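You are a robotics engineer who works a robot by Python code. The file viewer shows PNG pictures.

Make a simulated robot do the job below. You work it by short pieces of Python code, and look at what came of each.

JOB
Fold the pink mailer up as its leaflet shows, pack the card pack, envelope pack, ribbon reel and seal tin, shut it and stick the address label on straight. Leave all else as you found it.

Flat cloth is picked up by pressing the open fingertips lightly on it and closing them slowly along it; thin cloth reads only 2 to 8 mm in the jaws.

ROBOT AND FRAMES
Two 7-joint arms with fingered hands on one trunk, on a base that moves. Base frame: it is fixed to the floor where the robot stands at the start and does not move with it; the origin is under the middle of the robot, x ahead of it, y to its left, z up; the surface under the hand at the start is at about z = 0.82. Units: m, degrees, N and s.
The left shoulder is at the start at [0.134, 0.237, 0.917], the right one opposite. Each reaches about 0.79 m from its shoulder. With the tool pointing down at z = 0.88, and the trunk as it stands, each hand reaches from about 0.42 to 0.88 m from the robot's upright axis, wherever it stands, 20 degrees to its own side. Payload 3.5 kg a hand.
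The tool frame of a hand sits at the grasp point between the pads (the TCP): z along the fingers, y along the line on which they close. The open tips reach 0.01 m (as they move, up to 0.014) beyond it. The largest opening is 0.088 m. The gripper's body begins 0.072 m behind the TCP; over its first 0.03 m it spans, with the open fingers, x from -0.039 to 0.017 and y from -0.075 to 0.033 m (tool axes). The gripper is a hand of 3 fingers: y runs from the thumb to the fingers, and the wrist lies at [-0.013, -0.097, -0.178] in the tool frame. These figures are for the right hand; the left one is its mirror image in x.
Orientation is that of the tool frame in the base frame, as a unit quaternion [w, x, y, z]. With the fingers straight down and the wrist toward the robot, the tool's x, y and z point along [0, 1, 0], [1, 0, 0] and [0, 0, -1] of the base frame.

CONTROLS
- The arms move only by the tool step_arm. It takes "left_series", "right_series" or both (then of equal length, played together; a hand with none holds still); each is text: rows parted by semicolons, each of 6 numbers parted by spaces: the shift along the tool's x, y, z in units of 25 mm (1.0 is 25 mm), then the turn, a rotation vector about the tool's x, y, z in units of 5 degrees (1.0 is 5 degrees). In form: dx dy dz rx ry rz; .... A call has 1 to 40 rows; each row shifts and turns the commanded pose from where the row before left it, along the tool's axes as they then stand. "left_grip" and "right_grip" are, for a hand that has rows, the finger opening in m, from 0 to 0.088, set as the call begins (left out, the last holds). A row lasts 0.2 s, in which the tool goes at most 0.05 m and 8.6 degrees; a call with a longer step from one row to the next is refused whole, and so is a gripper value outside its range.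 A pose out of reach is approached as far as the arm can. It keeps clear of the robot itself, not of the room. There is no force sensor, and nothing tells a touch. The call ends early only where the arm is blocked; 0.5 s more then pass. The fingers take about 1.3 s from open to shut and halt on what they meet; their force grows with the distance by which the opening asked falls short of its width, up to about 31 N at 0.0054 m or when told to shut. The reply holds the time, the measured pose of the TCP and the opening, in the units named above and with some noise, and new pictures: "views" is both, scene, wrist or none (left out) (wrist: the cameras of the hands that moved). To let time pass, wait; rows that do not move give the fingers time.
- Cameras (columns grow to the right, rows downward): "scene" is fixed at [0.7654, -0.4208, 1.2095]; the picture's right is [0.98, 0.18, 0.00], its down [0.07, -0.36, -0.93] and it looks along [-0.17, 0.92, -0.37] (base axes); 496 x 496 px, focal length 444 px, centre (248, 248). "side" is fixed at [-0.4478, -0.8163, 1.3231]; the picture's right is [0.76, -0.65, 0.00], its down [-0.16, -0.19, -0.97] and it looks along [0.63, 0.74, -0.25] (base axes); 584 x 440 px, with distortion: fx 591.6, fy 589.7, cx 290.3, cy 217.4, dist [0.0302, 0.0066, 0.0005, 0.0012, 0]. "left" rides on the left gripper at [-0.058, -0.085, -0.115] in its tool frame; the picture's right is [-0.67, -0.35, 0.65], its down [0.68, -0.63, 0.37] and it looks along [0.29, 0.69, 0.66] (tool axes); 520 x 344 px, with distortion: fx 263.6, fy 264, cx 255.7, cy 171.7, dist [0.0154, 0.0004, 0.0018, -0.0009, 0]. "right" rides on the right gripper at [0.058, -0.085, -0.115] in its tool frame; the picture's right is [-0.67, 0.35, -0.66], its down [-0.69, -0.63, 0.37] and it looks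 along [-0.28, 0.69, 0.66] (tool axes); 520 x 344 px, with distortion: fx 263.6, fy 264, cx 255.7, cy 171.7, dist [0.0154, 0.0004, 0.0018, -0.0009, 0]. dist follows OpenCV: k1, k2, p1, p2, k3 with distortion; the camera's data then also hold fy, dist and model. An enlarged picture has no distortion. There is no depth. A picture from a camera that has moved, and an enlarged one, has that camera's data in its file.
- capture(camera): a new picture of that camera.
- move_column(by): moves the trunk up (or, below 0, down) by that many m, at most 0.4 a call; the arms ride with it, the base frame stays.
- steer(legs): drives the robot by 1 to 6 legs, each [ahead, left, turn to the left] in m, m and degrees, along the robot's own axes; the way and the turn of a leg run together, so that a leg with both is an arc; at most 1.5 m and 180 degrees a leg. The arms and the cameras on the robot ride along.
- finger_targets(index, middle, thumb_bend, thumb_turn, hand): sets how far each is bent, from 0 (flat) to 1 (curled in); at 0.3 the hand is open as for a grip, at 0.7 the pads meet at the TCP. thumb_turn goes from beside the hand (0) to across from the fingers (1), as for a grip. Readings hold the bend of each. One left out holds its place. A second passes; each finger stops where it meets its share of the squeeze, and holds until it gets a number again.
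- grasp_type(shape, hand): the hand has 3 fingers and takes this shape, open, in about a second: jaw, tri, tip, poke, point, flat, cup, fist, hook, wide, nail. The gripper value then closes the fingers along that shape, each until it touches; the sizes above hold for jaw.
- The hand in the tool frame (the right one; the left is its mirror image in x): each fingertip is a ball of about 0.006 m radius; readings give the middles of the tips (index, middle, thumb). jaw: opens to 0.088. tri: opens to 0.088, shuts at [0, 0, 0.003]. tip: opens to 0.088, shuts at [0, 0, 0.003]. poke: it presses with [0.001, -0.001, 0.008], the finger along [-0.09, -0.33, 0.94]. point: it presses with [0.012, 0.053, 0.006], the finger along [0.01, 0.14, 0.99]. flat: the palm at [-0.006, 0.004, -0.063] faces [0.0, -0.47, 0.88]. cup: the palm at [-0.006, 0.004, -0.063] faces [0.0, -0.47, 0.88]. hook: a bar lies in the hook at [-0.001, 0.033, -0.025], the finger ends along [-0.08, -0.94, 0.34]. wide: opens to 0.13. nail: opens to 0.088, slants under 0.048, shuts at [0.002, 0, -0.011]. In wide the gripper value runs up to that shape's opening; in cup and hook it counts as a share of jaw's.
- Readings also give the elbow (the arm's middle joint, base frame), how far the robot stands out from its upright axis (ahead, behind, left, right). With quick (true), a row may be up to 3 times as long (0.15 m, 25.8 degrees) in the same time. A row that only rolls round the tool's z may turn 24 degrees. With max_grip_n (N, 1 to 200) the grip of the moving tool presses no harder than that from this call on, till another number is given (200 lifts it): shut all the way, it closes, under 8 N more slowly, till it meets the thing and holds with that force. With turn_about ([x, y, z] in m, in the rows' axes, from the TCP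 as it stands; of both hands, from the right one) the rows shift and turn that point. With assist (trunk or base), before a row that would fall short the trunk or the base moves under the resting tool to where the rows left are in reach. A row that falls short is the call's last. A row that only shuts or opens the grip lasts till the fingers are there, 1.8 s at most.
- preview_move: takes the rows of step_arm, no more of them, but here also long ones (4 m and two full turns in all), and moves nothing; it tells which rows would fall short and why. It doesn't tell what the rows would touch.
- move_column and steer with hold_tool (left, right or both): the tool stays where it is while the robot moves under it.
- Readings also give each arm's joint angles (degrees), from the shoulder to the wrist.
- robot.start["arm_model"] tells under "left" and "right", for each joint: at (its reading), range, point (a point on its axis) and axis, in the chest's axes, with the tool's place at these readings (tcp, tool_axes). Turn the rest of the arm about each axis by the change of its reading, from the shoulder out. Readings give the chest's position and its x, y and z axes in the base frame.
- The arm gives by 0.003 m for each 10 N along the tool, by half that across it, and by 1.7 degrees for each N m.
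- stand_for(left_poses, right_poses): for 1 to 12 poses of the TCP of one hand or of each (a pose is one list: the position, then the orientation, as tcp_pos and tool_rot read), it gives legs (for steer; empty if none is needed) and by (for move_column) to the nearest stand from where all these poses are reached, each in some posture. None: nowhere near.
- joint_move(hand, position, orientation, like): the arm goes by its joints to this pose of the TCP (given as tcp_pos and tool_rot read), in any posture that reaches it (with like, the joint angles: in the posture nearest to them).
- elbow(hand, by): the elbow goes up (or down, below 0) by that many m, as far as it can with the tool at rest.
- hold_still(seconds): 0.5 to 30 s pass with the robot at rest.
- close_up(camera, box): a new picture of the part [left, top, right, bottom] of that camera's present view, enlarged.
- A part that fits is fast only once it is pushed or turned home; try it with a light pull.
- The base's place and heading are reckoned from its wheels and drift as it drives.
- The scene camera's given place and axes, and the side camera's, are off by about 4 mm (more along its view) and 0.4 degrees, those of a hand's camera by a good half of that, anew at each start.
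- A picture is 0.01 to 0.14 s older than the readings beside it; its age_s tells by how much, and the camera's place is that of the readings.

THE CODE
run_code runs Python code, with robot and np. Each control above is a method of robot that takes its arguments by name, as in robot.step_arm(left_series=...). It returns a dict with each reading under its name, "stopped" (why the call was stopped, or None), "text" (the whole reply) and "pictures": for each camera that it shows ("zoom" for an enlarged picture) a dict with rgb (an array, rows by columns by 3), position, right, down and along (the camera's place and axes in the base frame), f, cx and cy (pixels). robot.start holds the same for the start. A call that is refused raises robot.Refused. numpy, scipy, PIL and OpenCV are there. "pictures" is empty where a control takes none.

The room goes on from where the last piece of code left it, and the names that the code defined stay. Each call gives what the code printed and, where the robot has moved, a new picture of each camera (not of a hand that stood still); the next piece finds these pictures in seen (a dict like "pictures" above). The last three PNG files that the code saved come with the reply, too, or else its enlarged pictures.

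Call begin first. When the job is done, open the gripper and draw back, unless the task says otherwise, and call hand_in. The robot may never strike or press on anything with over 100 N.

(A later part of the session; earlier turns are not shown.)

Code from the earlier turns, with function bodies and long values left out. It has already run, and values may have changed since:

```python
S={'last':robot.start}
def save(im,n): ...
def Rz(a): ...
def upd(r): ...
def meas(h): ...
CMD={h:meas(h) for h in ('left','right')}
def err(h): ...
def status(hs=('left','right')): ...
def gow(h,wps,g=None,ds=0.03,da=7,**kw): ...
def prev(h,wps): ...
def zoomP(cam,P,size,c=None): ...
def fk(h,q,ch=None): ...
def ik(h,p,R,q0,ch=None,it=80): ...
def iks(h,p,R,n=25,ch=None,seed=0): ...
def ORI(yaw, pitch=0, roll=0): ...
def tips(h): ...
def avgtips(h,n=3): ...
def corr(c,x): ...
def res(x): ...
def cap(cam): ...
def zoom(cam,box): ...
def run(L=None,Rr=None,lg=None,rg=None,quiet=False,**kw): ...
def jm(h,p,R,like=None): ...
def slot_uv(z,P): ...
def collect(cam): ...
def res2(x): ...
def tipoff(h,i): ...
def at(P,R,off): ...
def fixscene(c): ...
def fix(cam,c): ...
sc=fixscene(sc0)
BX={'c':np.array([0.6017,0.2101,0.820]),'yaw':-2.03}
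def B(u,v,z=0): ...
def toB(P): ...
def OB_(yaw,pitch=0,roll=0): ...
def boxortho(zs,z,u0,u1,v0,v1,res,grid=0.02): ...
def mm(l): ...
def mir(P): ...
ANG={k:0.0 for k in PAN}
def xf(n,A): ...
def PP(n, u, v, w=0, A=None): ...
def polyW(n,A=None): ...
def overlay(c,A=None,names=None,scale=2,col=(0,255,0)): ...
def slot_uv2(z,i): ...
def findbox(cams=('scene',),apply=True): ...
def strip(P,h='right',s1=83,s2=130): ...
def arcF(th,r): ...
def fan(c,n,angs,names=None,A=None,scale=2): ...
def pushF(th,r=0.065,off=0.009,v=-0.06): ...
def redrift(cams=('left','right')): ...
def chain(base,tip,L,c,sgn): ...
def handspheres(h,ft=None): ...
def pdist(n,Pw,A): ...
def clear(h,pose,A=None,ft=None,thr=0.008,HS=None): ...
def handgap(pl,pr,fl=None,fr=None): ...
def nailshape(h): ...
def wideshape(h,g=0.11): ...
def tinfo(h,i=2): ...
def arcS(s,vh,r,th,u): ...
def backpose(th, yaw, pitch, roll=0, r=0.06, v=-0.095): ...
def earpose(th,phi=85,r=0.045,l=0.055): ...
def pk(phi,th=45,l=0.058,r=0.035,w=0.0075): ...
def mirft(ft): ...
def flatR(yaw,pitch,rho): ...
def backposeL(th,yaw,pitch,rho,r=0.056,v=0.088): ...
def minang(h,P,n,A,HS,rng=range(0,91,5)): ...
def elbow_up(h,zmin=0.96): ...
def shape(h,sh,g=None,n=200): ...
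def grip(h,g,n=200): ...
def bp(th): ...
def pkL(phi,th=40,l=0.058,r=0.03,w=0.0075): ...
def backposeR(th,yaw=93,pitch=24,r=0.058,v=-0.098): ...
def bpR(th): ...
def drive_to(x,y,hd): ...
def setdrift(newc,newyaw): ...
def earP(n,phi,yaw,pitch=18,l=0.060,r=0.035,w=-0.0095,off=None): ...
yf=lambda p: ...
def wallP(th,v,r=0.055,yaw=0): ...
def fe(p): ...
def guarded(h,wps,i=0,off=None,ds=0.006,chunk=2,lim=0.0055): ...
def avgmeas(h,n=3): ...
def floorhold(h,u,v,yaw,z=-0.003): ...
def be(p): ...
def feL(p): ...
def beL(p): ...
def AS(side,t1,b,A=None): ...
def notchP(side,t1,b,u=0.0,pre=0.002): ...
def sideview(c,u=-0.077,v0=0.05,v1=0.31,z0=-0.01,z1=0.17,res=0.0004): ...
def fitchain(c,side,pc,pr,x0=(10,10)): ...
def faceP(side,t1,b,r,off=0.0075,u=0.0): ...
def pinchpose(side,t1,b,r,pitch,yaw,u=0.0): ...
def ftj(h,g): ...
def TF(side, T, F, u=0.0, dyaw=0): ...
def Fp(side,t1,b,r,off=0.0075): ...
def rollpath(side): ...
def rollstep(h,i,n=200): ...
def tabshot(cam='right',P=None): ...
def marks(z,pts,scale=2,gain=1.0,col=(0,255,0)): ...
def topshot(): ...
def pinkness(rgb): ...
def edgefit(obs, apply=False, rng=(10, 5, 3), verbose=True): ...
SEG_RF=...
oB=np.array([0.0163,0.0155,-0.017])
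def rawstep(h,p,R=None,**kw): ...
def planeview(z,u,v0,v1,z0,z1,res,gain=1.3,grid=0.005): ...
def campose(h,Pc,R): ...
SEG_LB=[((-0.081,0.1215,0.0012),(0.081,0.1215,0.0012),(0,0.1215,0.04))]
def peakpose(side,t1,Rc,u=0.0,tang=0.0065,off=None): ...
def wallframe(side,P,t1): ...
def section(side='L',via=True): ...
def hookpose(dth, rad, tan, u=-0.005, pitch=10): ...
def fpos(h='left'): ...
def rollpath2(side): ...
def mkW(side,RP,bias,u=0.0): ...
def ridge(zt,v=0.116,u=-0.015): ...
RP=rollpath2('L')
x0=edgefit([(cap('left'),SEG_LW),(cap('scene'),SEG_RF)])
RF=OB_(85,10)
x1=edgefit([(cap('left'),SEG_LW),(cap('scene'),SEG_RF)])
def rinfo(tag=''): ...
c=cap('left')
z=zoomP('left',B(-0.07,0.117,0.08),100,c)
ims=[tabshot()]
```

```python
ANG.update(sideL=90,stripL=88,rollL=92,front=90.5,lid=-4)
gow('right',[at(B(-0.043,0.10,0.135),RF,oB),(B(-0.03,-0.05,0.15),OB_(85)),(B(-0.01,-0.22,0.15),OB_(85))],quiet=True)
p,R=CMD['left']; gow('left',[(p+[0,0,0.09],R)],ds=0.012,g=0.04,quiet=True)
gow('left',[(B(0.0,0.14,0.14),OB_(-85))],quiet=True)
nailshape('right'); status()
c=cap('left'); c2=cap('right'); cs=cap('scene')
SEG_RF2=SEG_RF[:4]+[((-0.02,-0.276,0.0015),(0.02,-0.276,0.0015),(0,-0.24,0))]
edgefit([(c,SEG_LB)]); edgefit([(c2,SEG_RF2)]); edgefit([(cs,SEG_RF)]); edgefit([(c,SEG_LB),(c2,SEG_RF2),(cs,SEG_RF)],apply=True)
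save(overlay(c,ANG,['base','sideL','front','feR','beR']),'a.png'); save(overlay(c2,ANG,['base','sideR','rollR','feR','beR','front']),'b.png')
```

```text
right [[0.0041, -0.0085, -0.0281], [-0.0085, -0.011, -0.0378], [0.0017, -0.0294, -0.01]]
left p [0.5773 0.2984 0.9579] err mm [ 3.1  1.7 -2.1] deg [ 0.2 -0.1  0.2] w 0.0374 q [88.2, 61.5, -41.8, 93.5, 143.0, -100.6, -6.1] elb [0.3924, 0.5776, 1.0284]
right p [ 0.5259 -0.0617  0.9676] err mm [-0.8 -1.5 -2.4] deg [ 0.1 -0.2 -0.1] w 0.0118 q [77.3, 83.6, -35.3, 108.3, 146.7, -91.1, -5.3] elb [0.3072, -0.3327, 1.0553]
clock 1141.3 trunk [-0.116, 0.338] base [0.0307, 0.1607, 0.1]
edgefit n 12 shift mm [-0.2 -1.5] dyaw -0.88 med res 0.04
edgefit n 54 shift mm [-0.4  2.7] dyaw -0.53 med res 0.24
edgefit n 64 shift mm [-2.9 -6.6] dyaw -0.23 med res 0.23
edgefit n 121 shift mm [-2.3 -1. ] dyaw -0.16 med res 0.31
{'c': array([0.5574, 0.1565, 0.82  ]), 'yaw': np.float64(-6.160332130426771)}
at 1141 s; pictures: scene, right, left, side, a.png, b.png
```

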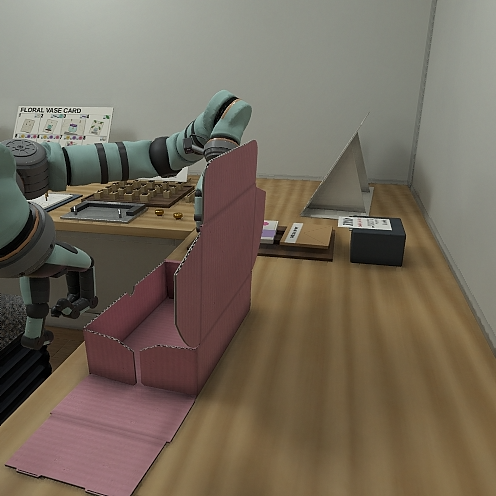

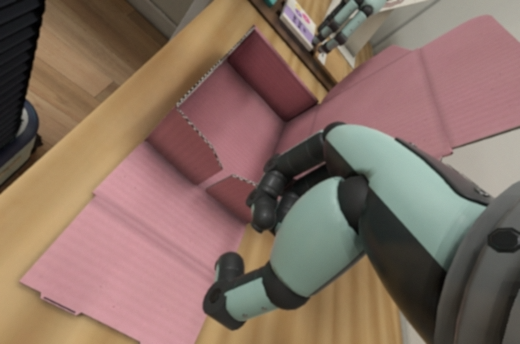

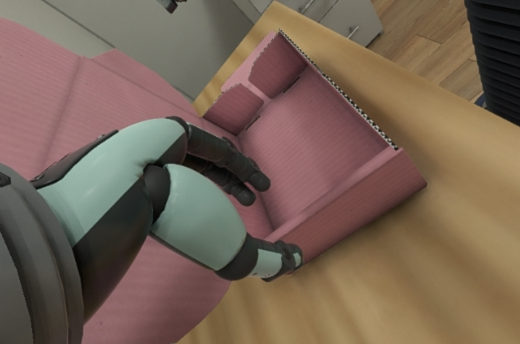

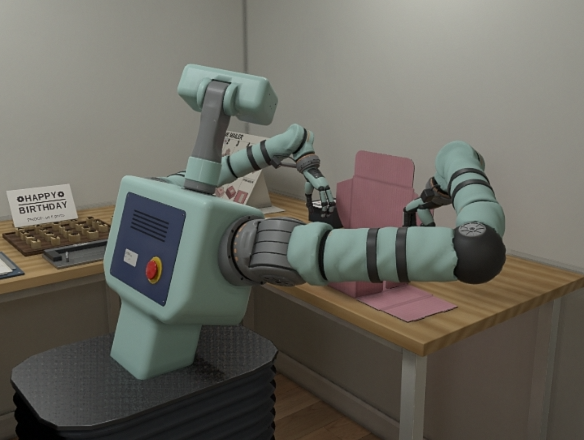

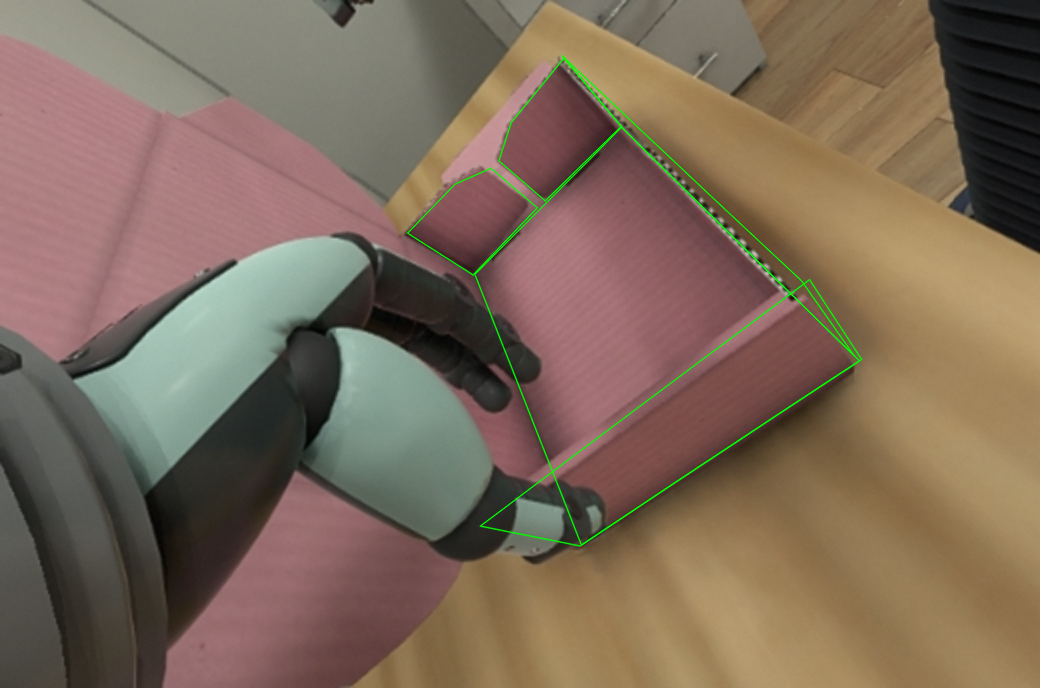

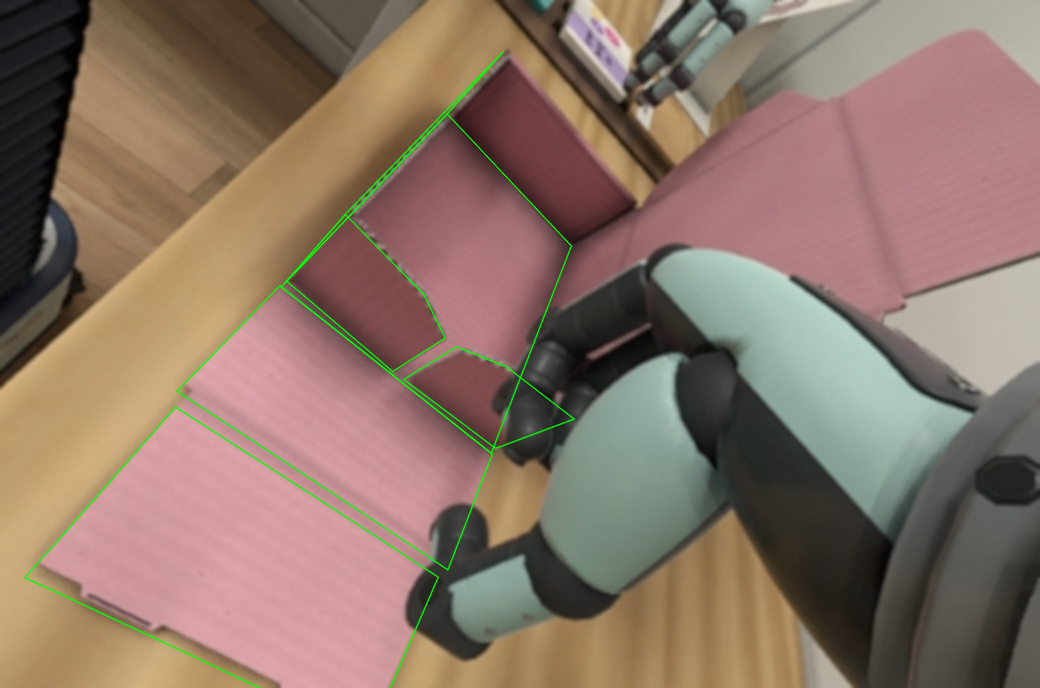

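```python
edgefit([(c2,SEG_RF2)],apply=True)
gow('left',[(B(-0.005,0.028,0.15),OB_(-85))],quiet=True)
wideshape('left',0.11)
ps=(B(-0.005,0.028,0.003),OB_(-85)); print(clear('left',ps,ANG))
floorhold('left',-0.005,0.028,-85,z=-0.002)
RR=OB_(85); oTR=np.array([0.001,-0.029,-0.0105])
gow('right',[at(B(0,-0.292,0.06),RR,oTR),at(B(0,-0.292,0.012),RR,oTR)],quiet=True)
gow('right',[at(B(0,-0.292,0.004),RR,oTR),at(B(0,-0.282,0.004),RR,oTR)],ds=0.004,quiet=True); tinfo('right')
c2=cap('right'); edgefit([(c2,SEG_RF2)]); save(overlay(c2,ANG,['base','sideR','rollR']),'a.png')
```

```text
edgefit n 54 shift mm [1.8 3.7] dyaw -0.37 med res 0.25
{'c': array([0.5592, 0.1602, 0.82  ]), 'yaw': np.float64(-6.525462472802399)}
left [[-0.0052, 0.0603, -0.005], [0.0088, 0.0608, -0.0035], [0.0003, -0.0602, -0.0039]]
['base-middle2 -3i', 'table-middle2 -0']
left p [0.5598 0.1909 0.8223] err mm [2.4 2.3 4.3] deg [-1.  -0.4  0. ] w 0.112 q [77.9, 44.8, -48.4, 97.2, 116.2, -83.0, -6.9] elb [0.4156, 0.5237, 0.9423]
clock 1147.9 trunk [-0.116, 0.338] base [0.0307, 0.1608, 0.1]
right err [ 0.4 -1.4  2.6] [-0.4 -0.4 -0.1] tipB [   1.2 -285.     7. ] [0.0001, -0.0306, -0.0107]
edgefit n 39 shift mm [-1.6 -0.4] dyaw 0.23 med res 0.11
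at 1152 s; pictures: scene, right, left, side, a.png
```

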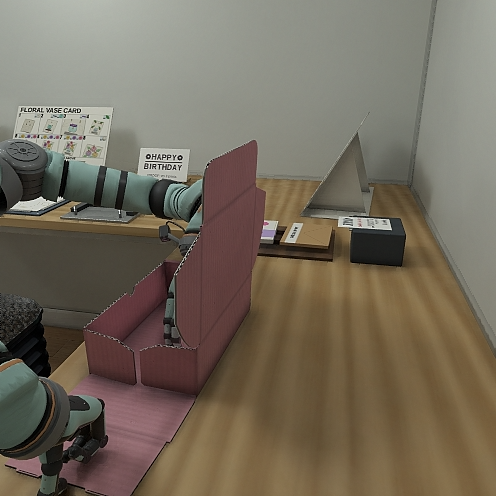

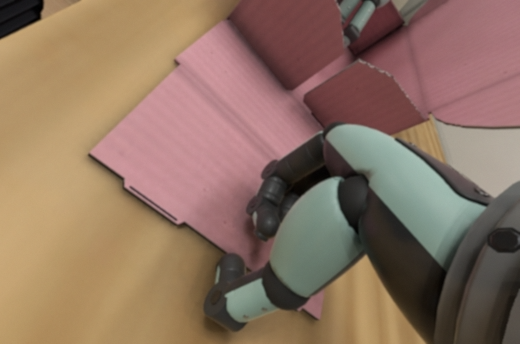

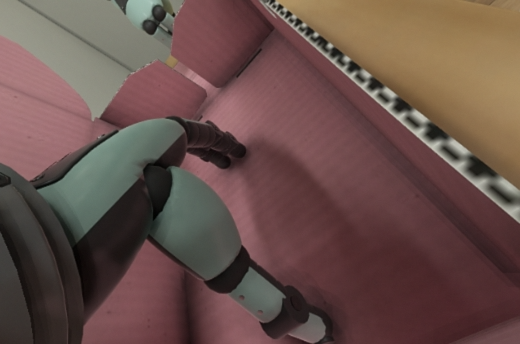

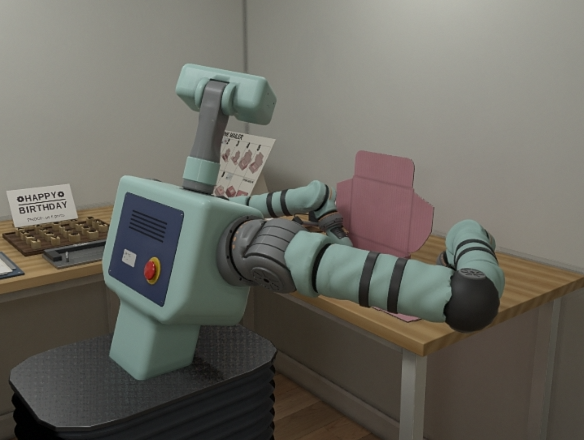

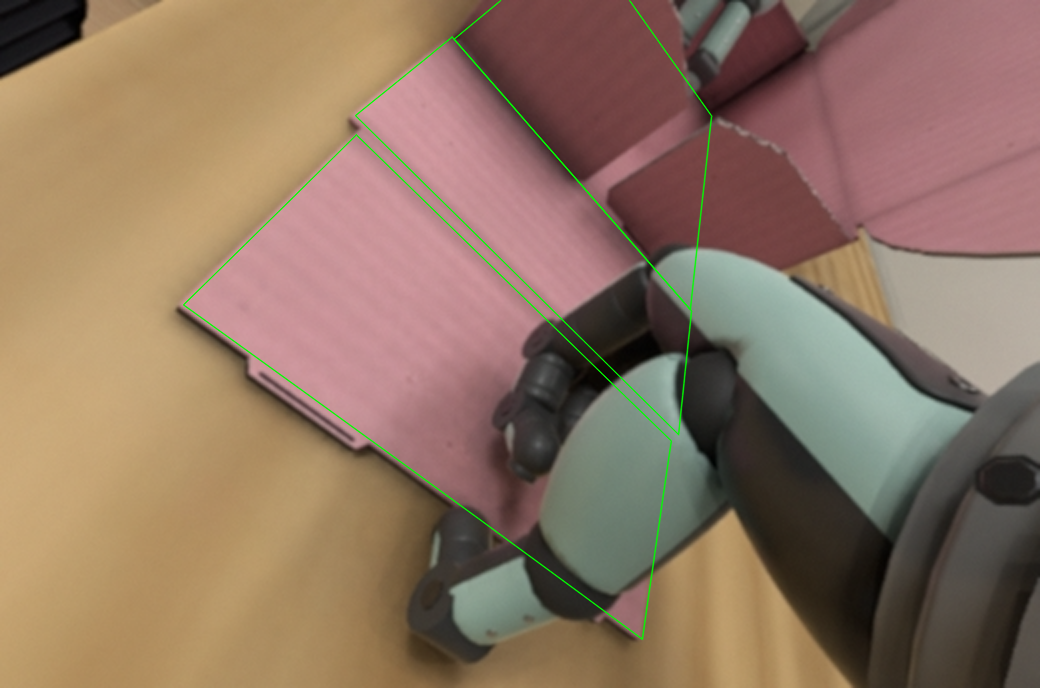

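```python
gow('right',[at(B(0,-0.274,0.0035),RR,oTR)],ds=0.003,quiet=True); tinfo('right')
gow('right',[at(B(0,-0.274,0.008),RR,oTR),at(B(0,-0.274,0.012),RR,oTR)],ds=0.004,quiet=True)
ims=[]
for bs in [(8,14,20,27,35),(43,51,60),(68,76,84),(92,100,108)]:
    gow('right',[at(notchP('R',0,b,pre=0.005),RR,oTR) for b in bs],ds=0.005,quiet=True); tinfo('right')
    c=cap('right'); ims.append(overlay(c,AS('R',0,bs[-1]),['sideR','rollR'],scale=1))
save(np.vstack([np.hstack(ims[:2]),np.hstack(ims[2:])]),'a.png')
```

```text
right err [-0.2 -5.3  2.8] [-0.6 -0.4 -0.2] tipB [   1.1 -281.3    7.1] [-0.0001, -0.031, -0.011]
right err [ 1.2 -5.  -1.7] [-0.4 -0.3  0. ] tipB [   2.4 -270.6   47.4] [0.0, -0.0334, -0.0103]
right err [ 0.4 -3.7  0.8] [-0.5 -0.4 -0.2] tipB [   1.9 -245.8   71.8] [-0.0006, -0.0322, -0.011]
right err [ 0.3 -1.4  1.7] [-0.3 -0.4  0. ] tipB [   2.3 -212.2   83.2] [-0.0009, -0.0286, -0.0118]
right err [-0.4  0.6 -0.7] [-0.1 -0.3 -0.1] tipB [   0.5 -181.2   77.3] [0.0, -0.0288, -0.0105]
at 1162 s; pictures: scene, right, side, a.png
```

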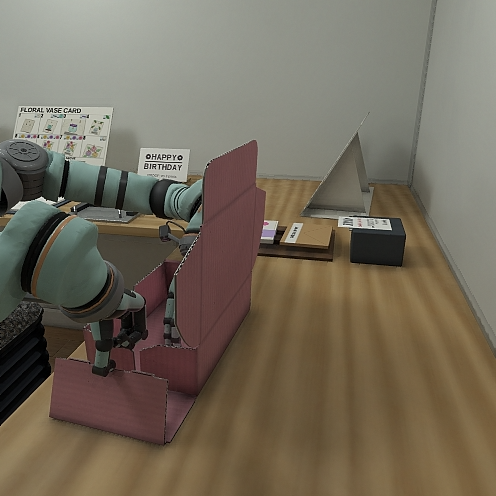

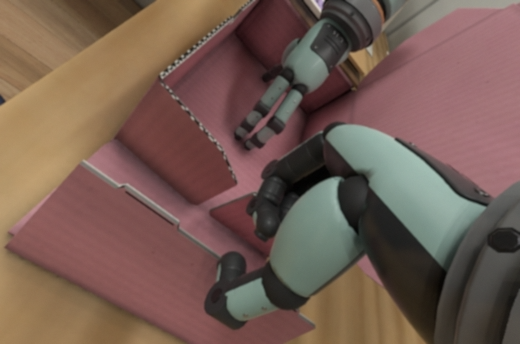

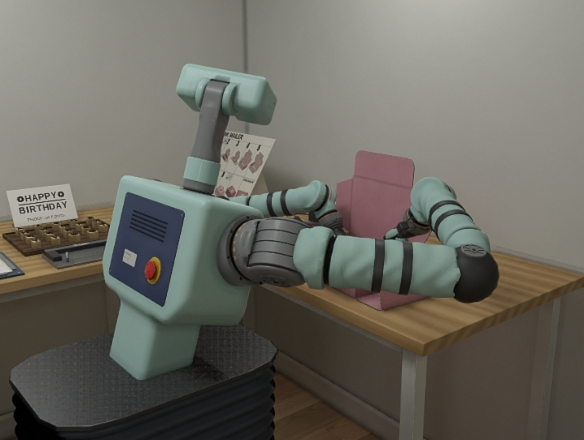

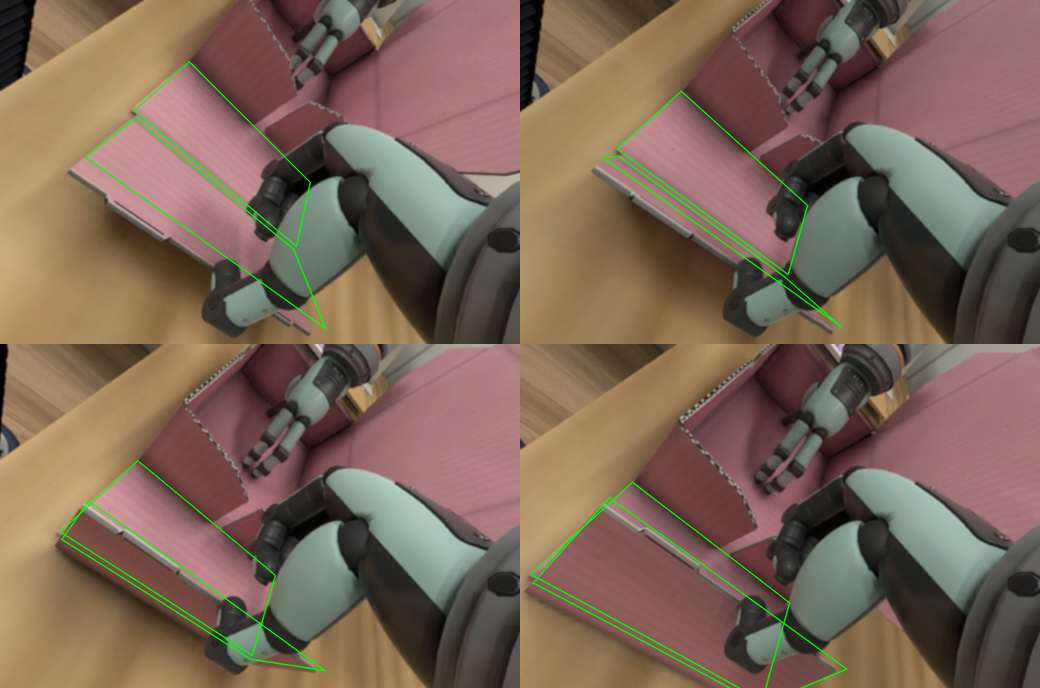

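```python
gow('right',[at(notchP('R',0,b,pre=0.003),RR,oTR) for b in (98,88)],ds=0.005,quiet=True)
gow('right',[at(B(0,-0.215,0.125),RR,oTR),at(B(0,-0.25,0.125),RR,oTR)],ds=0.012,quiet=True)
shape('right','jaw',0.04)
c=cap('right'); A=dict(ANG); A.update(sideR=0,stripR=10); save(fan(c,'rollR',[50,60,70,80],A=A),'a.png')
```

```text
at 1168 s; pictures: scene, right, side, a.png
```

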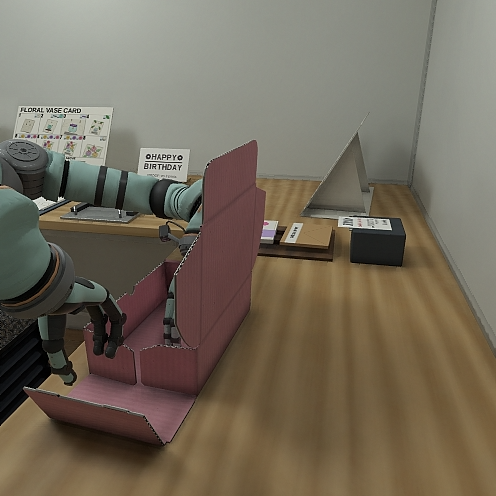

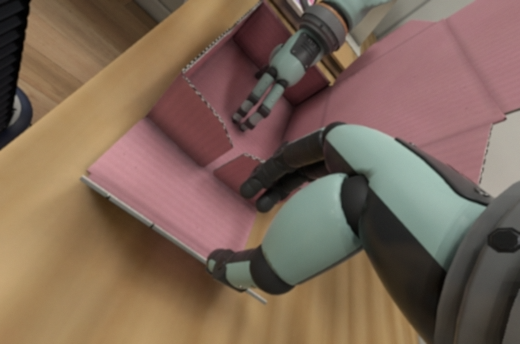

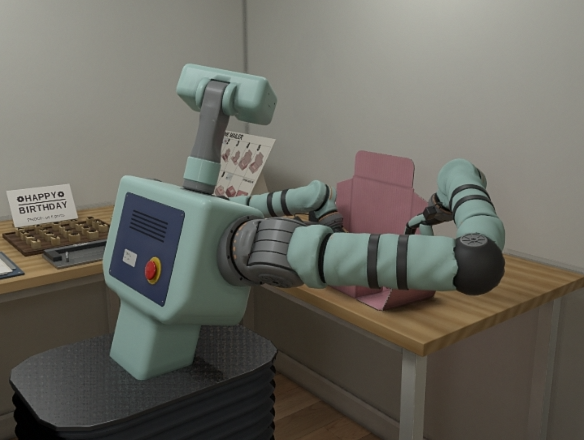

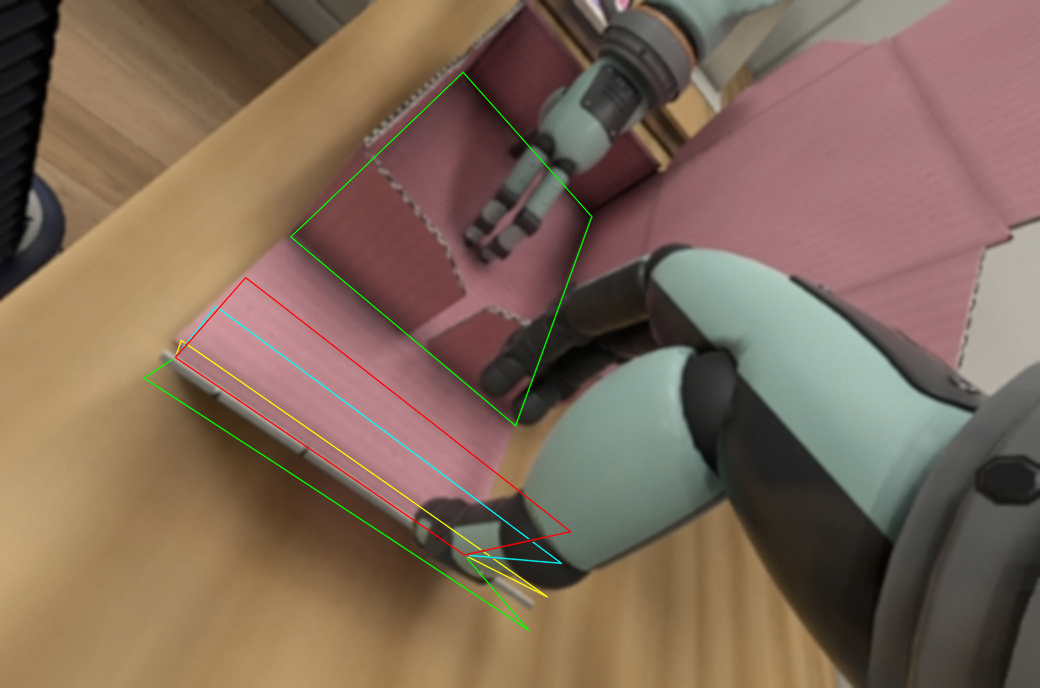

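```python
def AS(side,t1,b,A=None,ts=None):
    A=dict(A or ANG); ts=b/2 if ts is None else ts; A['side'+side]=t1; A['strip'+side]=ts; A['roll'+side]=b-ts; return A
RB=np.array([0.0005,-0.001,-0.002])
def pinchR(t1,b,r,pitch):
    return at(PP('rollR',0,-(0.2025+r),0,AS('R',t1,b,ts=min(8,b)))-RB,OB_(90,pitch),np.array([0,0,0.003]))
pp=[(0,66,22),(10,63,16),(20,58,11),(30,52,7),(40,45,4),(50,37,2),(60,29,0),(70,21,-1),(80,12,-2),(90,4,-3)]
r=prev('right',[pinchR(t1,b,0.060,pi) for t1,b,pi in pp])
gow('right',[pinchR(0,66,0.100,22),pinchR(0,66,0.060,22)],ds=0.015,quiet=True)
grip('right',0.0,10); print(S['last']['right_width'],S['last']['right_fingertips'])
gow('right',[pinchR(t1,b,0.060,pi) for t1,b,pi in pp[1:6]],ds=0.006,da=3)
a=cap('scene')['rgb']
gow('right',[pinchR(t1,b,0.060,pi) for t1,b,pi in pp[6:]],ds=0.006,da=3)
c=cap('right'); save(overlay(c,AS('R',90,4),['base','sideR','rollR']),'a.png')
c=cap('left'); save(overlay(c,AS('R',90,4),['base','sideR','rollR','feR','beR']),'b.png')
```

```text
every row is in reach
right fingertips at the last pose, as now bent (base frame): [[0.544, 0.071, 0.963], [0.559, 0.07, 0.963], [0.543, 0.021, 0.967]]
0.0015 [[0.004, 0.003, 0.0023], [-0.0089, 0.0027, 0.0033], [0.0002, -0.0079, 0.0017]]
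right p [ 0.5397 -0.0137  0.9487] err mm [ 1.  -0.4 -2.9] deg [-0.1 -0.3 -0. ] w 0.0 q [78.3, 73.3, -36.5, 106.4, 141.0, -90.9, -4.7] elb [0.3438, -0.3057, 1.0315]
clock 1176.3 trunk [-0.116, 0.338] base [0.0307, 0.1608, 0.1]
right p [0.5464 0.0465 0.9668] err mm [ 0.8 -0.2 -3.5] deg [ 0.  -0.2  0.1] w 0.0 q [90.9, 63.7, -44.6, 103.3, 137.1, -95.0, 7.1] elb [0.3901, -0.2586, 1.0474]
clock 1179.2 trunk [-0.116, 0.338] base [0.0307, 0.1607, 0.1]
at 1179 s; pictures: scene, right, side, a.png, b.png
```

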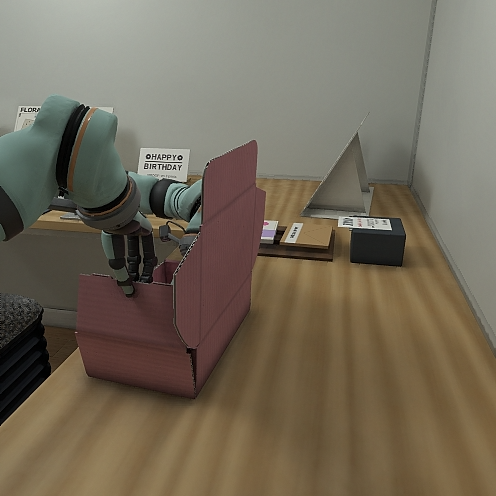

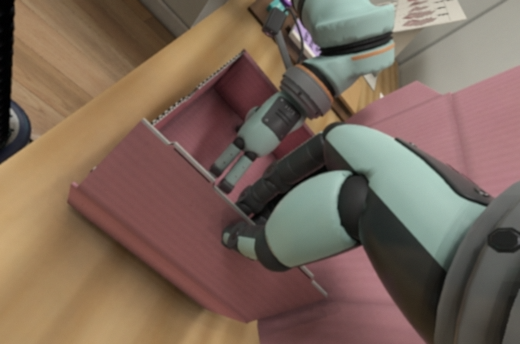

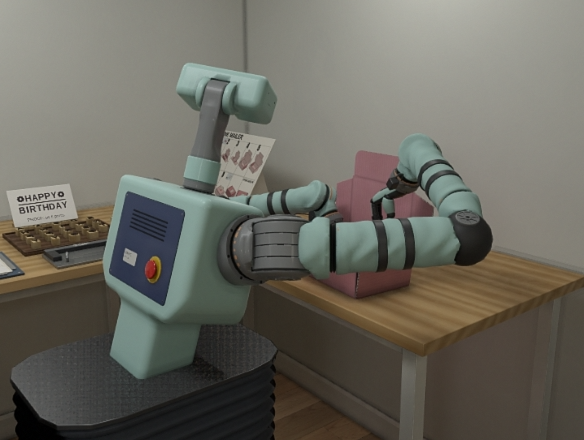

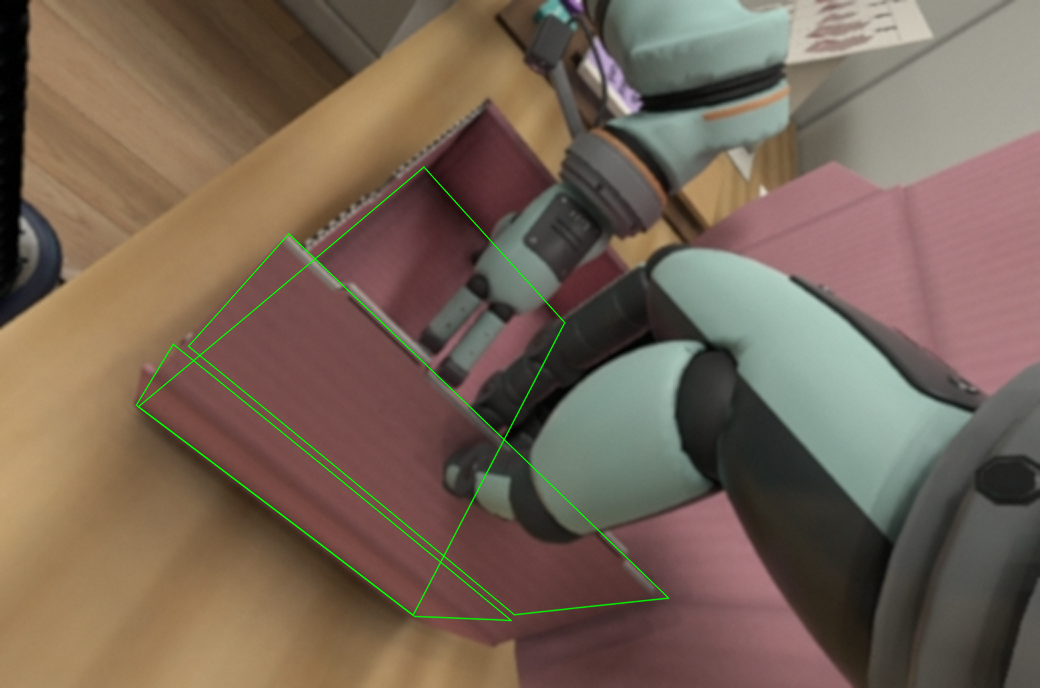

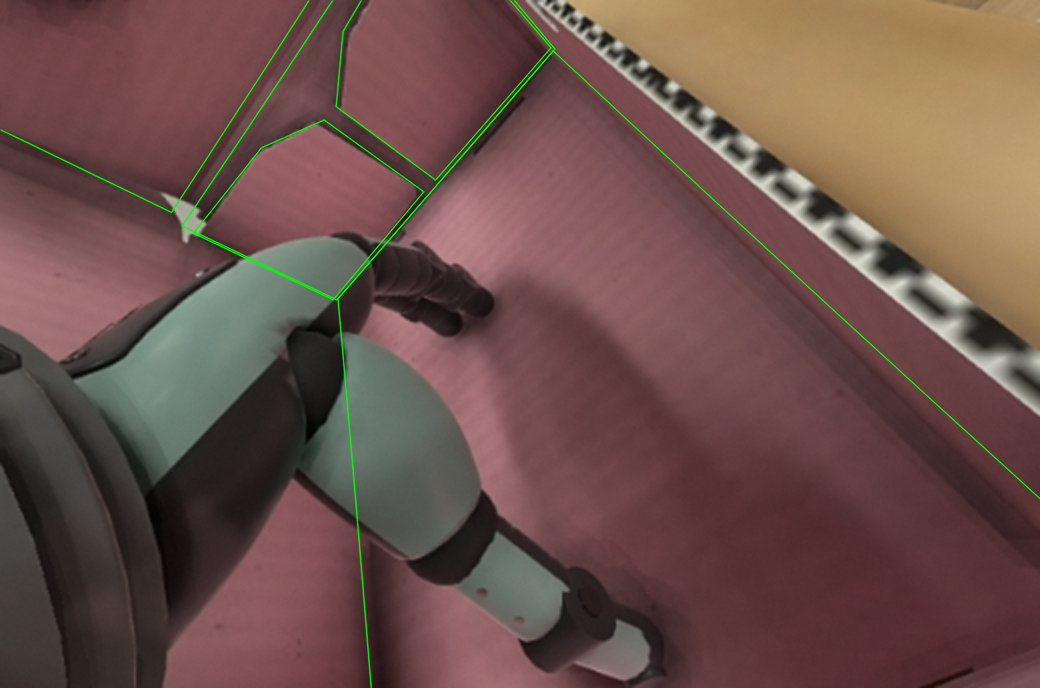

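```python
gow('right',[pinchR(t1,b,0.060,pi) for t1,b,pi in [(80,6,4),(70,8,12),(60,10,20),(50,12,28)]],ds=0.008,da=3,quiet=True)
grip('right',0.04,200); p,R=CMD['right']
gow('right',[(p-R[:,2]*0.04,R)],quiet=True)
ps=campose('right',B(-0.19,-0.20,0.15),OB_(25,10)); print(toB(ps[0]),clear('right',ps,AS('R',48,20)))
wps=[(B(-0.08,-0.26,0.16),OB_(70,10)),(B(-0.13,-0.25,0.09),OB_(40,10)),ps]
r=prev('right',wps)
cs=cap('scene'); save(fan(cs,'sideR',[40,45,50,55],names=['sideR','rollR'],A=AS('R',50,20)),'a.png')
```

```text
[-0.0715 -0.2087  0.0515] ['stripR-index1 6o', 'rollR-palm -12i']
right hand would fall short: row 2, 3 (row 2: joint 4 at its end (1 is at the shoulder); short by 0.027 m and 9.0 degrees; the last pose is in reach with the trunk moved by 0.05 m; with assist the robot looks for a place from which the rows are in reach)
right fingertips at the last pose, as now bent (base frame): [[0.488, -0.027, 0.869], [0.493, -0.041, 0.87], [0.44, -0.048, 0.862]]
at 1186 s; pictures: scene, right, side, a.png
```

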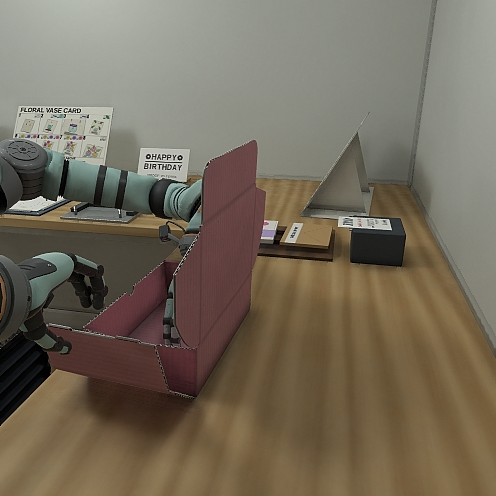

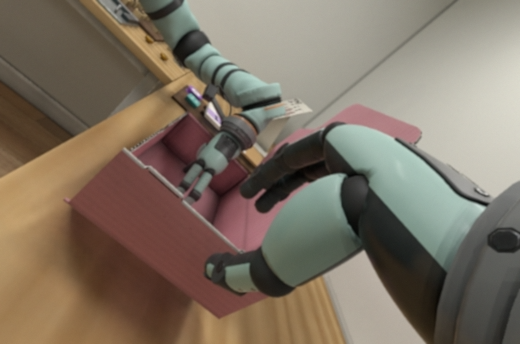

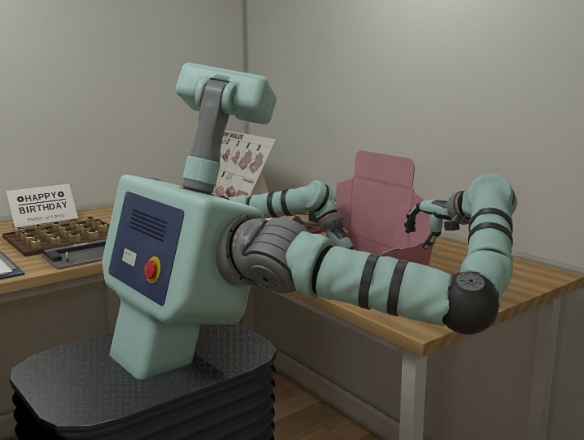

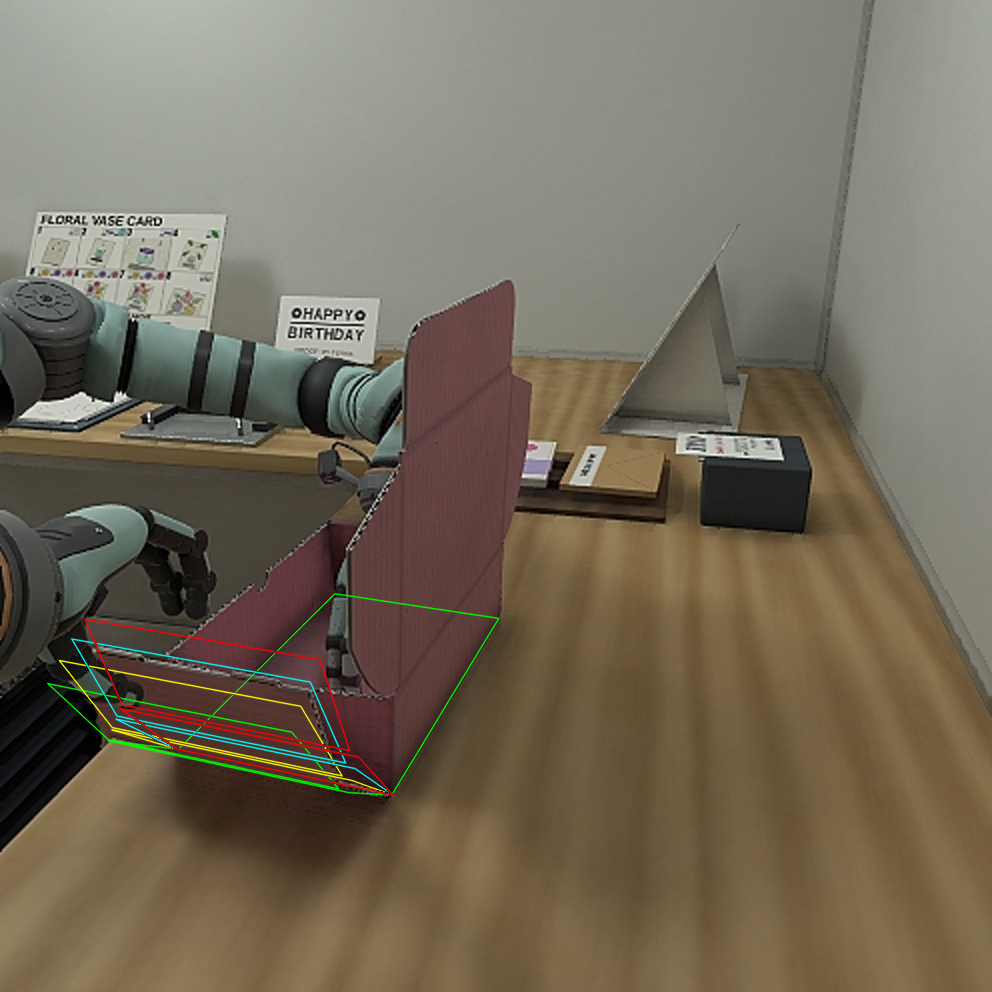

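```python
z=zoomP('scene',B(0.077,-0.17,0.06),84,cs)
save(marks(z,[],gain=1.5),'a.png'); save(planeview(z,0.0765,-0.23,-0.11,0.0,0.13,0.00016,gain=1.5,grid=0.02),'b.png')
c=cap('right'); save(overlay(c,AS('R',41,32,ts=5),['base','sideR','rollR']),'c.png')
```

```text
at 1186 s; pictures: a.png, b.png, c.png
```

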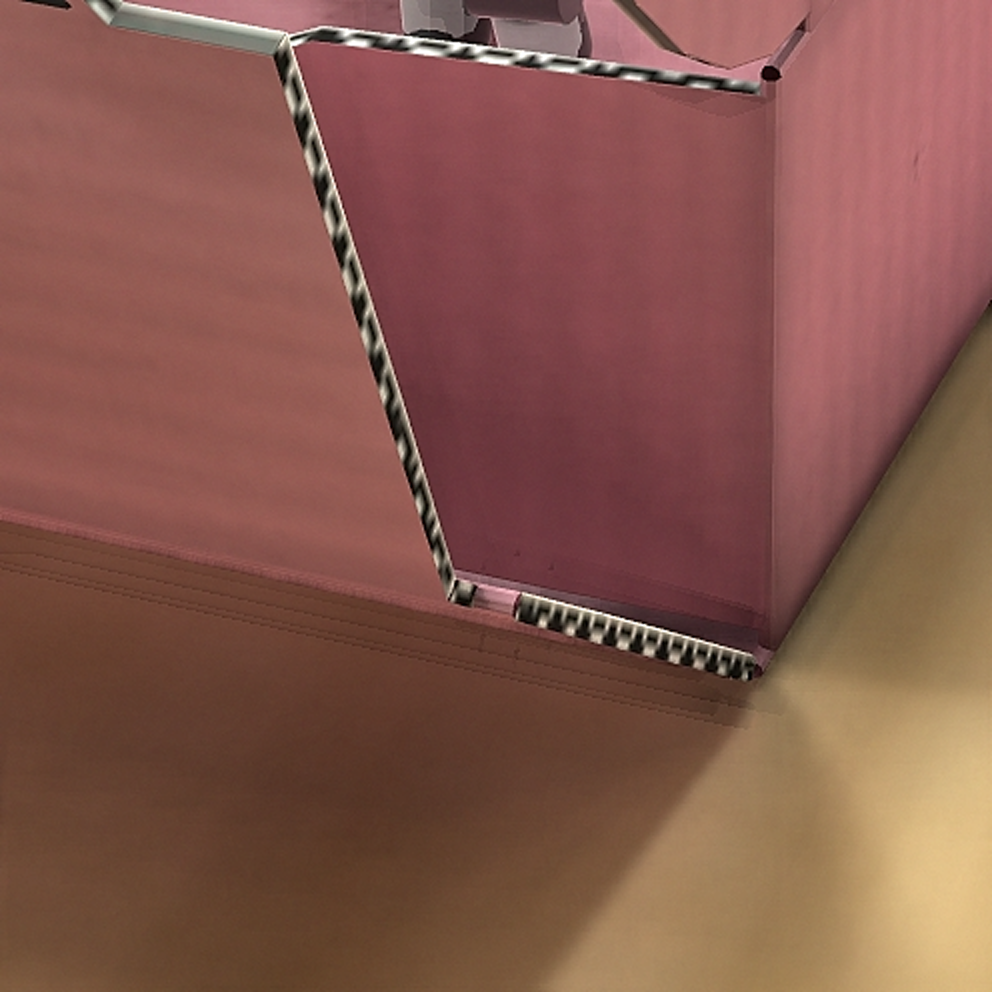

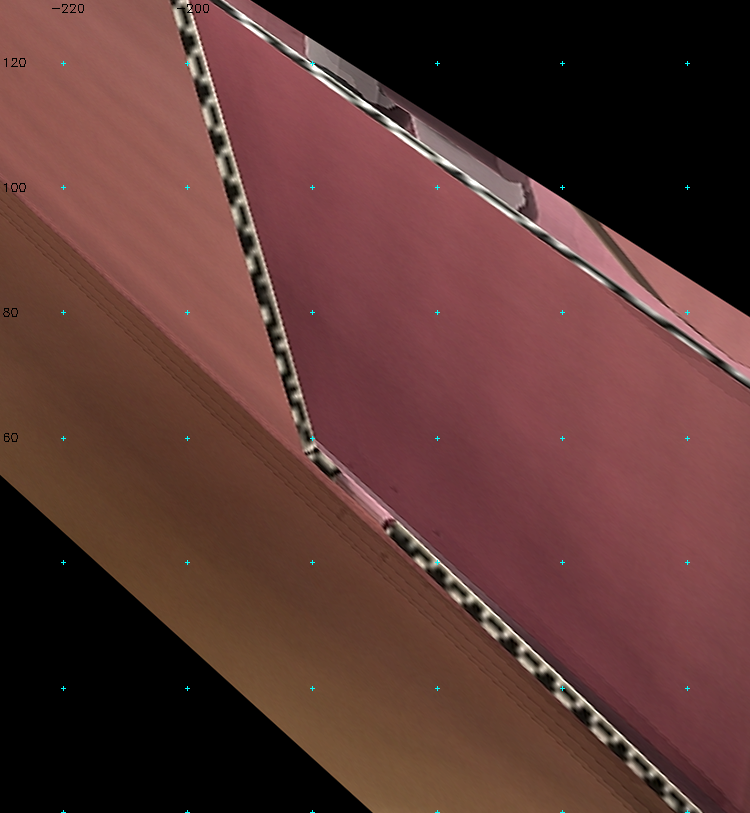

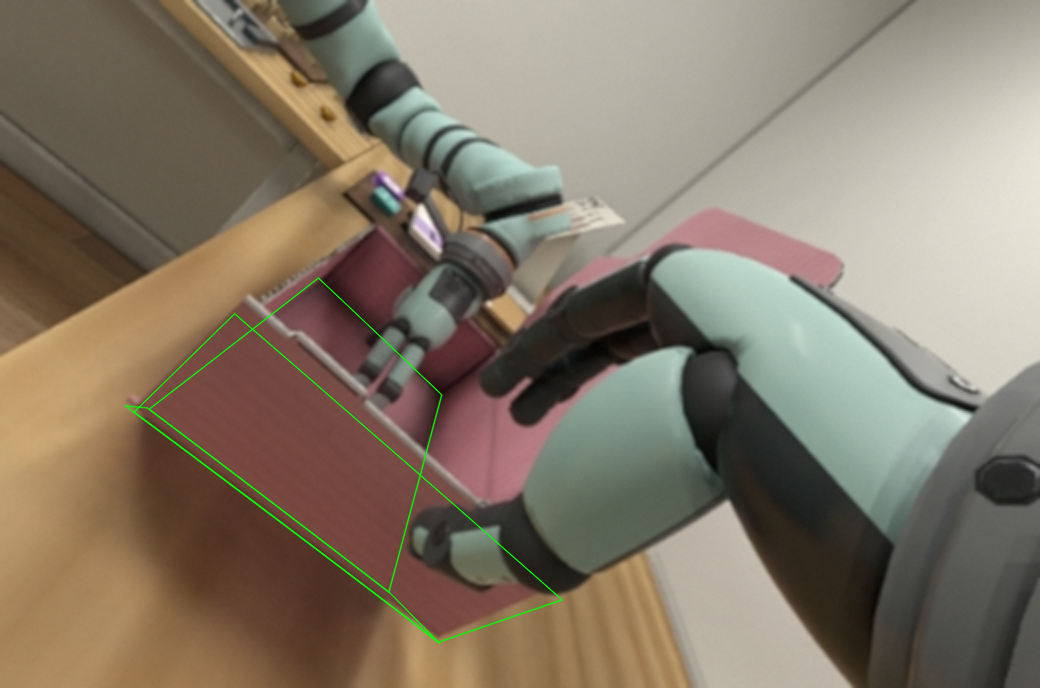

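```python
def Fp2(side,t1,ts,b,r,off=0.0075):
    # true chain: base hinge (121,1.4), wall 75, strip 6.4
    a1,a2,a3=np.radians([t1,t1+ts,t1+b])
    H=np.array([0.121,0.0014])+0.075*np.array([np.cos(a1),np.sin(a1)])+0.0064*np.array([np.cos(a2),np.sin(a2)])
    return H+r*np.array([np.cos(a3),np.sin(a3)])+off*np.array([np.sin(a3),-np.cos(a3)])
RP=[];TS=[]
for t1,ts,b,r,pi in [(43,0,18,0.038,45),(43,0,29,0.038,45),(55,2,36,0.038,44),(67,3,43,0.038,43),(79,4,49,0.038,42),(88,5,51,0.038,41),(89,7,62,0.039,39),(89,9,72,0.040,37)]:
    F=Fp2('R',t1,ts,b,r); T=F+0.067*np.array([np.cos(np.radians(pi)),-np.sin(np.radians(pi))]); RP.append((t1,b,T,F)); TS.append(ts)
for ts,b,r,T in [(17,82,0.0415,(0.137,0.060)),(26,91,0.043,(0.1305,0.057)),(35,100,0.0445,(0.130,0.055)),(45,110,0.046,(0.130,0.052)),(55,120,0.0475,(0.130,0.048)),(65,130,0.049,(0.130,0.043)),(75,140,0.0505,(0.130,0.038)),(85,150,0.052,(0.130,0.033)),(90,158,0.053,(0.130,0.029)),(85,166,0.053,(0.130,0.026)),(70,173,0.053,(0.130,0.026)),(75,180,0.053,(0.130,0.026))]:
    RP.append((89,b,np.array(T),Fp2('R',89.5,ts,b,r))); TS.append(ts)
W,GS=mkW('R',RP,RB,u=0.0)
for (t1,b,T,F),ts,ps,g in zip(RP,TS,W,GS):
    ps=(ps[0]+RB,ps[1]); A=AS('R',t1,b,ts=ts)
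    print(t1,b,np.round(T*1000),np.round(F*1000),'g',round(g*1000),'pitch',round(TF('R',T,F)[2]),[x for x in clear('right',ps,A,ftj('right',g),thr=0.004) if 'eR' not in x[:3]],handgap(meas('left'),ps,None,ftj('right',g))[0],clear('left',meas('left'),A,thr=0.008)[1:-1])
p0=W[0]; r=prev('right',[(p0[0]+[0,-0.03,0.06],p0[1])]+W)
```

```text
43 18 [253.  39.] [206.  87.] g 55 pitch 45 ['rollR-middle1 -9o'] 165 []
43 29 [247.  43.] [199.  91.] g 55 pitch 45 ['rollR-middle1 -6o'] 160 []
55 36 [223.  60.] [174. 106.] g 55 pitch 44 ['rollR-middle1 -2o'] 141 []
67 43 [196.  69.] [147. 115.] g 55 pitch 43 ['rollR-middle2 -3o'] 120 []
79 49 [168.  71.] [119. 116.] g 55 pitch 42 ['rollR-middle2 -4o'] 97 []
88 51 [150.  69.] [100. 113.] g 55 pitch 41 ['rollR-middle2 -4o'] 81 []
89 62 [143.  66.] [ 91. 108.] g 55 pitch 39 ['rollR-middle2 -4o'] 71 []
89 72 [140.  63.] [ 86. 103.] g 55 pitch 37 ['rollR-middle2 -5o'] 64 []
89 82 [137.  60.] [80. 96.] g 56 pitch 32 ['rollR-middle2 -5o'] 55 []
89 91 [130.  57.] [76. 89.] g 51 pitch 31 ['sideR-thumb2 0o', 'rollR-middle2 -6o'] 47 []
89 100 [130.  55.] [73. 82.] g 51 pitch 25 ['sideR-thumb2 -0o', 'rollR-middle2 -6o'] 40 []
89 110 [130.  52.] [71. 73.] g 50 pitch 19 ['sideR-thumb2 -0o', 'rollR-middle2 -5o'] 34 []
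89 120 [130.  48.] [71. 63.] g 49 pitch 15 ['sideR-thumb2 0o', 'rollR-middle2 -5o'] 28 []
89 130 [130.  43.] [73. 54.] g 46 pitch 11 ['sideR-thumb2 0o', 'rollR-middle2 -5o'] 23 []
89 140 [130.  38.] [77. 45.] g 41 pitch 7 ['sideR-thumb2 0o', 'rollR-middle2 -5o'] 22 []
89 150 [130.  33.] [82. 36.] g 36 pitch 4 ['sideR-thumb2 0o', 'rollR-middle2 -4o'] 23 []
89 158 [130.  29.] [88. 30.] g 30 pitch 2 ['sideR-thumb2 0o', 'rollR-middle2 -4o'] 24 []
89 166 [130.  26.] [95. 28.] g 23 pitch 3 ['sideR-thumb2 0o', 'rollR-middle2 -3o'] 29 []
89 173 [130.  26.] [101.  27.] g 17 pitch 2 ['sideR-thumb2 0o', 'rollR-middle2 -3o'] 34 []
89 180 [130.  26.] [108.  25.] g 10 pitch -2 ['sideR-thumb2 0o', 'rollR-middle2 -2o'] 36 []
every row is in reach
right fingertips at the last pose, as now bent (base frame): [[0.544, 0.068, 0.842], [0.559, 0.067, 0.843], [0.543, 0.015, 0.846]]
at 1186 s; pictures: scene, side
```

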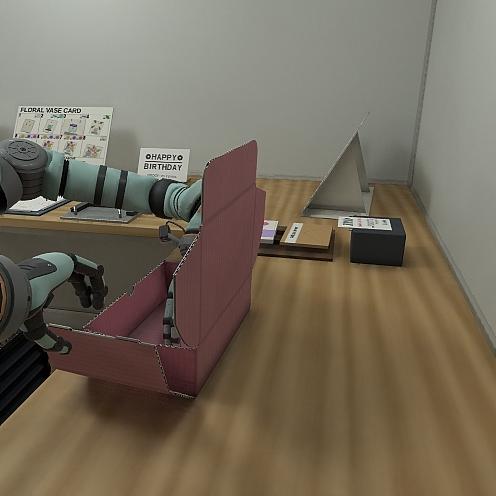

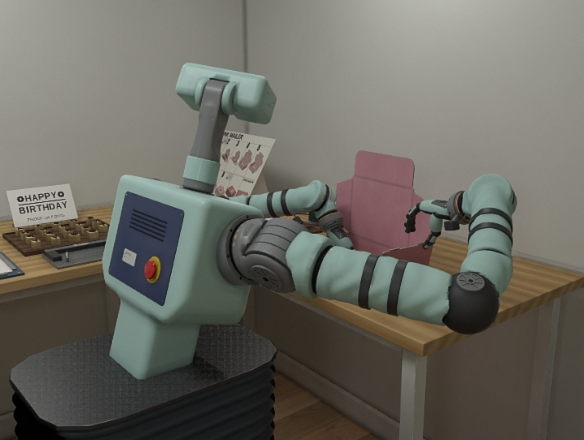

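```python
p0=W[0]; out=Rz(BX['yaw'])@np.array([0,-1.,0])
p,R=CMD['right']
gow('right',[(p+[0,0,0.03]+out*0.02,R),(p0[0]+out*0.035+[0,0,0.075],p0[1]),(p0[0]+out*0.025,p0[1])],g=0.055,quiet=False,max_grip_n=200)
ok=gow('right',W[:9],ds=0.006,da=3)
def secR():
    z=zoomP('scene',B(0.077,-0.115,0.075),83,sc); return z
ims=[]
if ok:
    for i in (9,10,11):
        if not rollstep('right',i): break
cs=cap('scene'); z=zoomP('scene',B(0.06,-0.115,0.075),84,cs); save(marks(z,[],gain=1.5),'a.png')
c=cap('right'); z=zoomP('right',B(-0.077,-0.117,0.078),100,c); save(marks(z,[],gain=1.3),'b.png')
```

```text
right p [ 0.5306 -0.0923  0.8838] err mm [ 1.   0.5 -2.4] deg [ 0.   0.1 -0. ] w 0.0538 q [31.9, 51.4, 9.1, 95.4, 157.2, -96.4, -34.9] elb [0.2481, -0.3014, 0.8449]
clock 1187.7 trunk [-0.116, 0.338] base [0.0307, 0.1607, 0.1]
right p [0.5464 0.0506 0.9018] err mm [ 0.2 -1.8  0.1] deg [ 0.2 -0.3 -0.1] w 0.0545 q [49.2, 47.4, -9.8, 108.0, 127.9, -80.3, -17.3] elb [0.3231, -0.2621, 0.8593]
clock 1194.6 trunk [-0.116, 0.338] base [0.0307, 0.1607, 0.1]
91 F [-73.1  87.7] want [75.8 89.3] T [-132.4   54.6] want [130.5  57. ] err [-0.2 -0.3 -3.5]
100 F [-71.7  81.1] want [72.9 81.7] T [-133.6   54. ] want [130.  55.] err [ 0.9 -1.9 -2.1]
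110 F [-70.5  71.1] want [71.3 72.7] T [-131.7   50.2] want [130.  52.] err [ 0.5 -1.4 -2.9]
at 1198 s; pictures: scene, right, side, a.png, b.png
```

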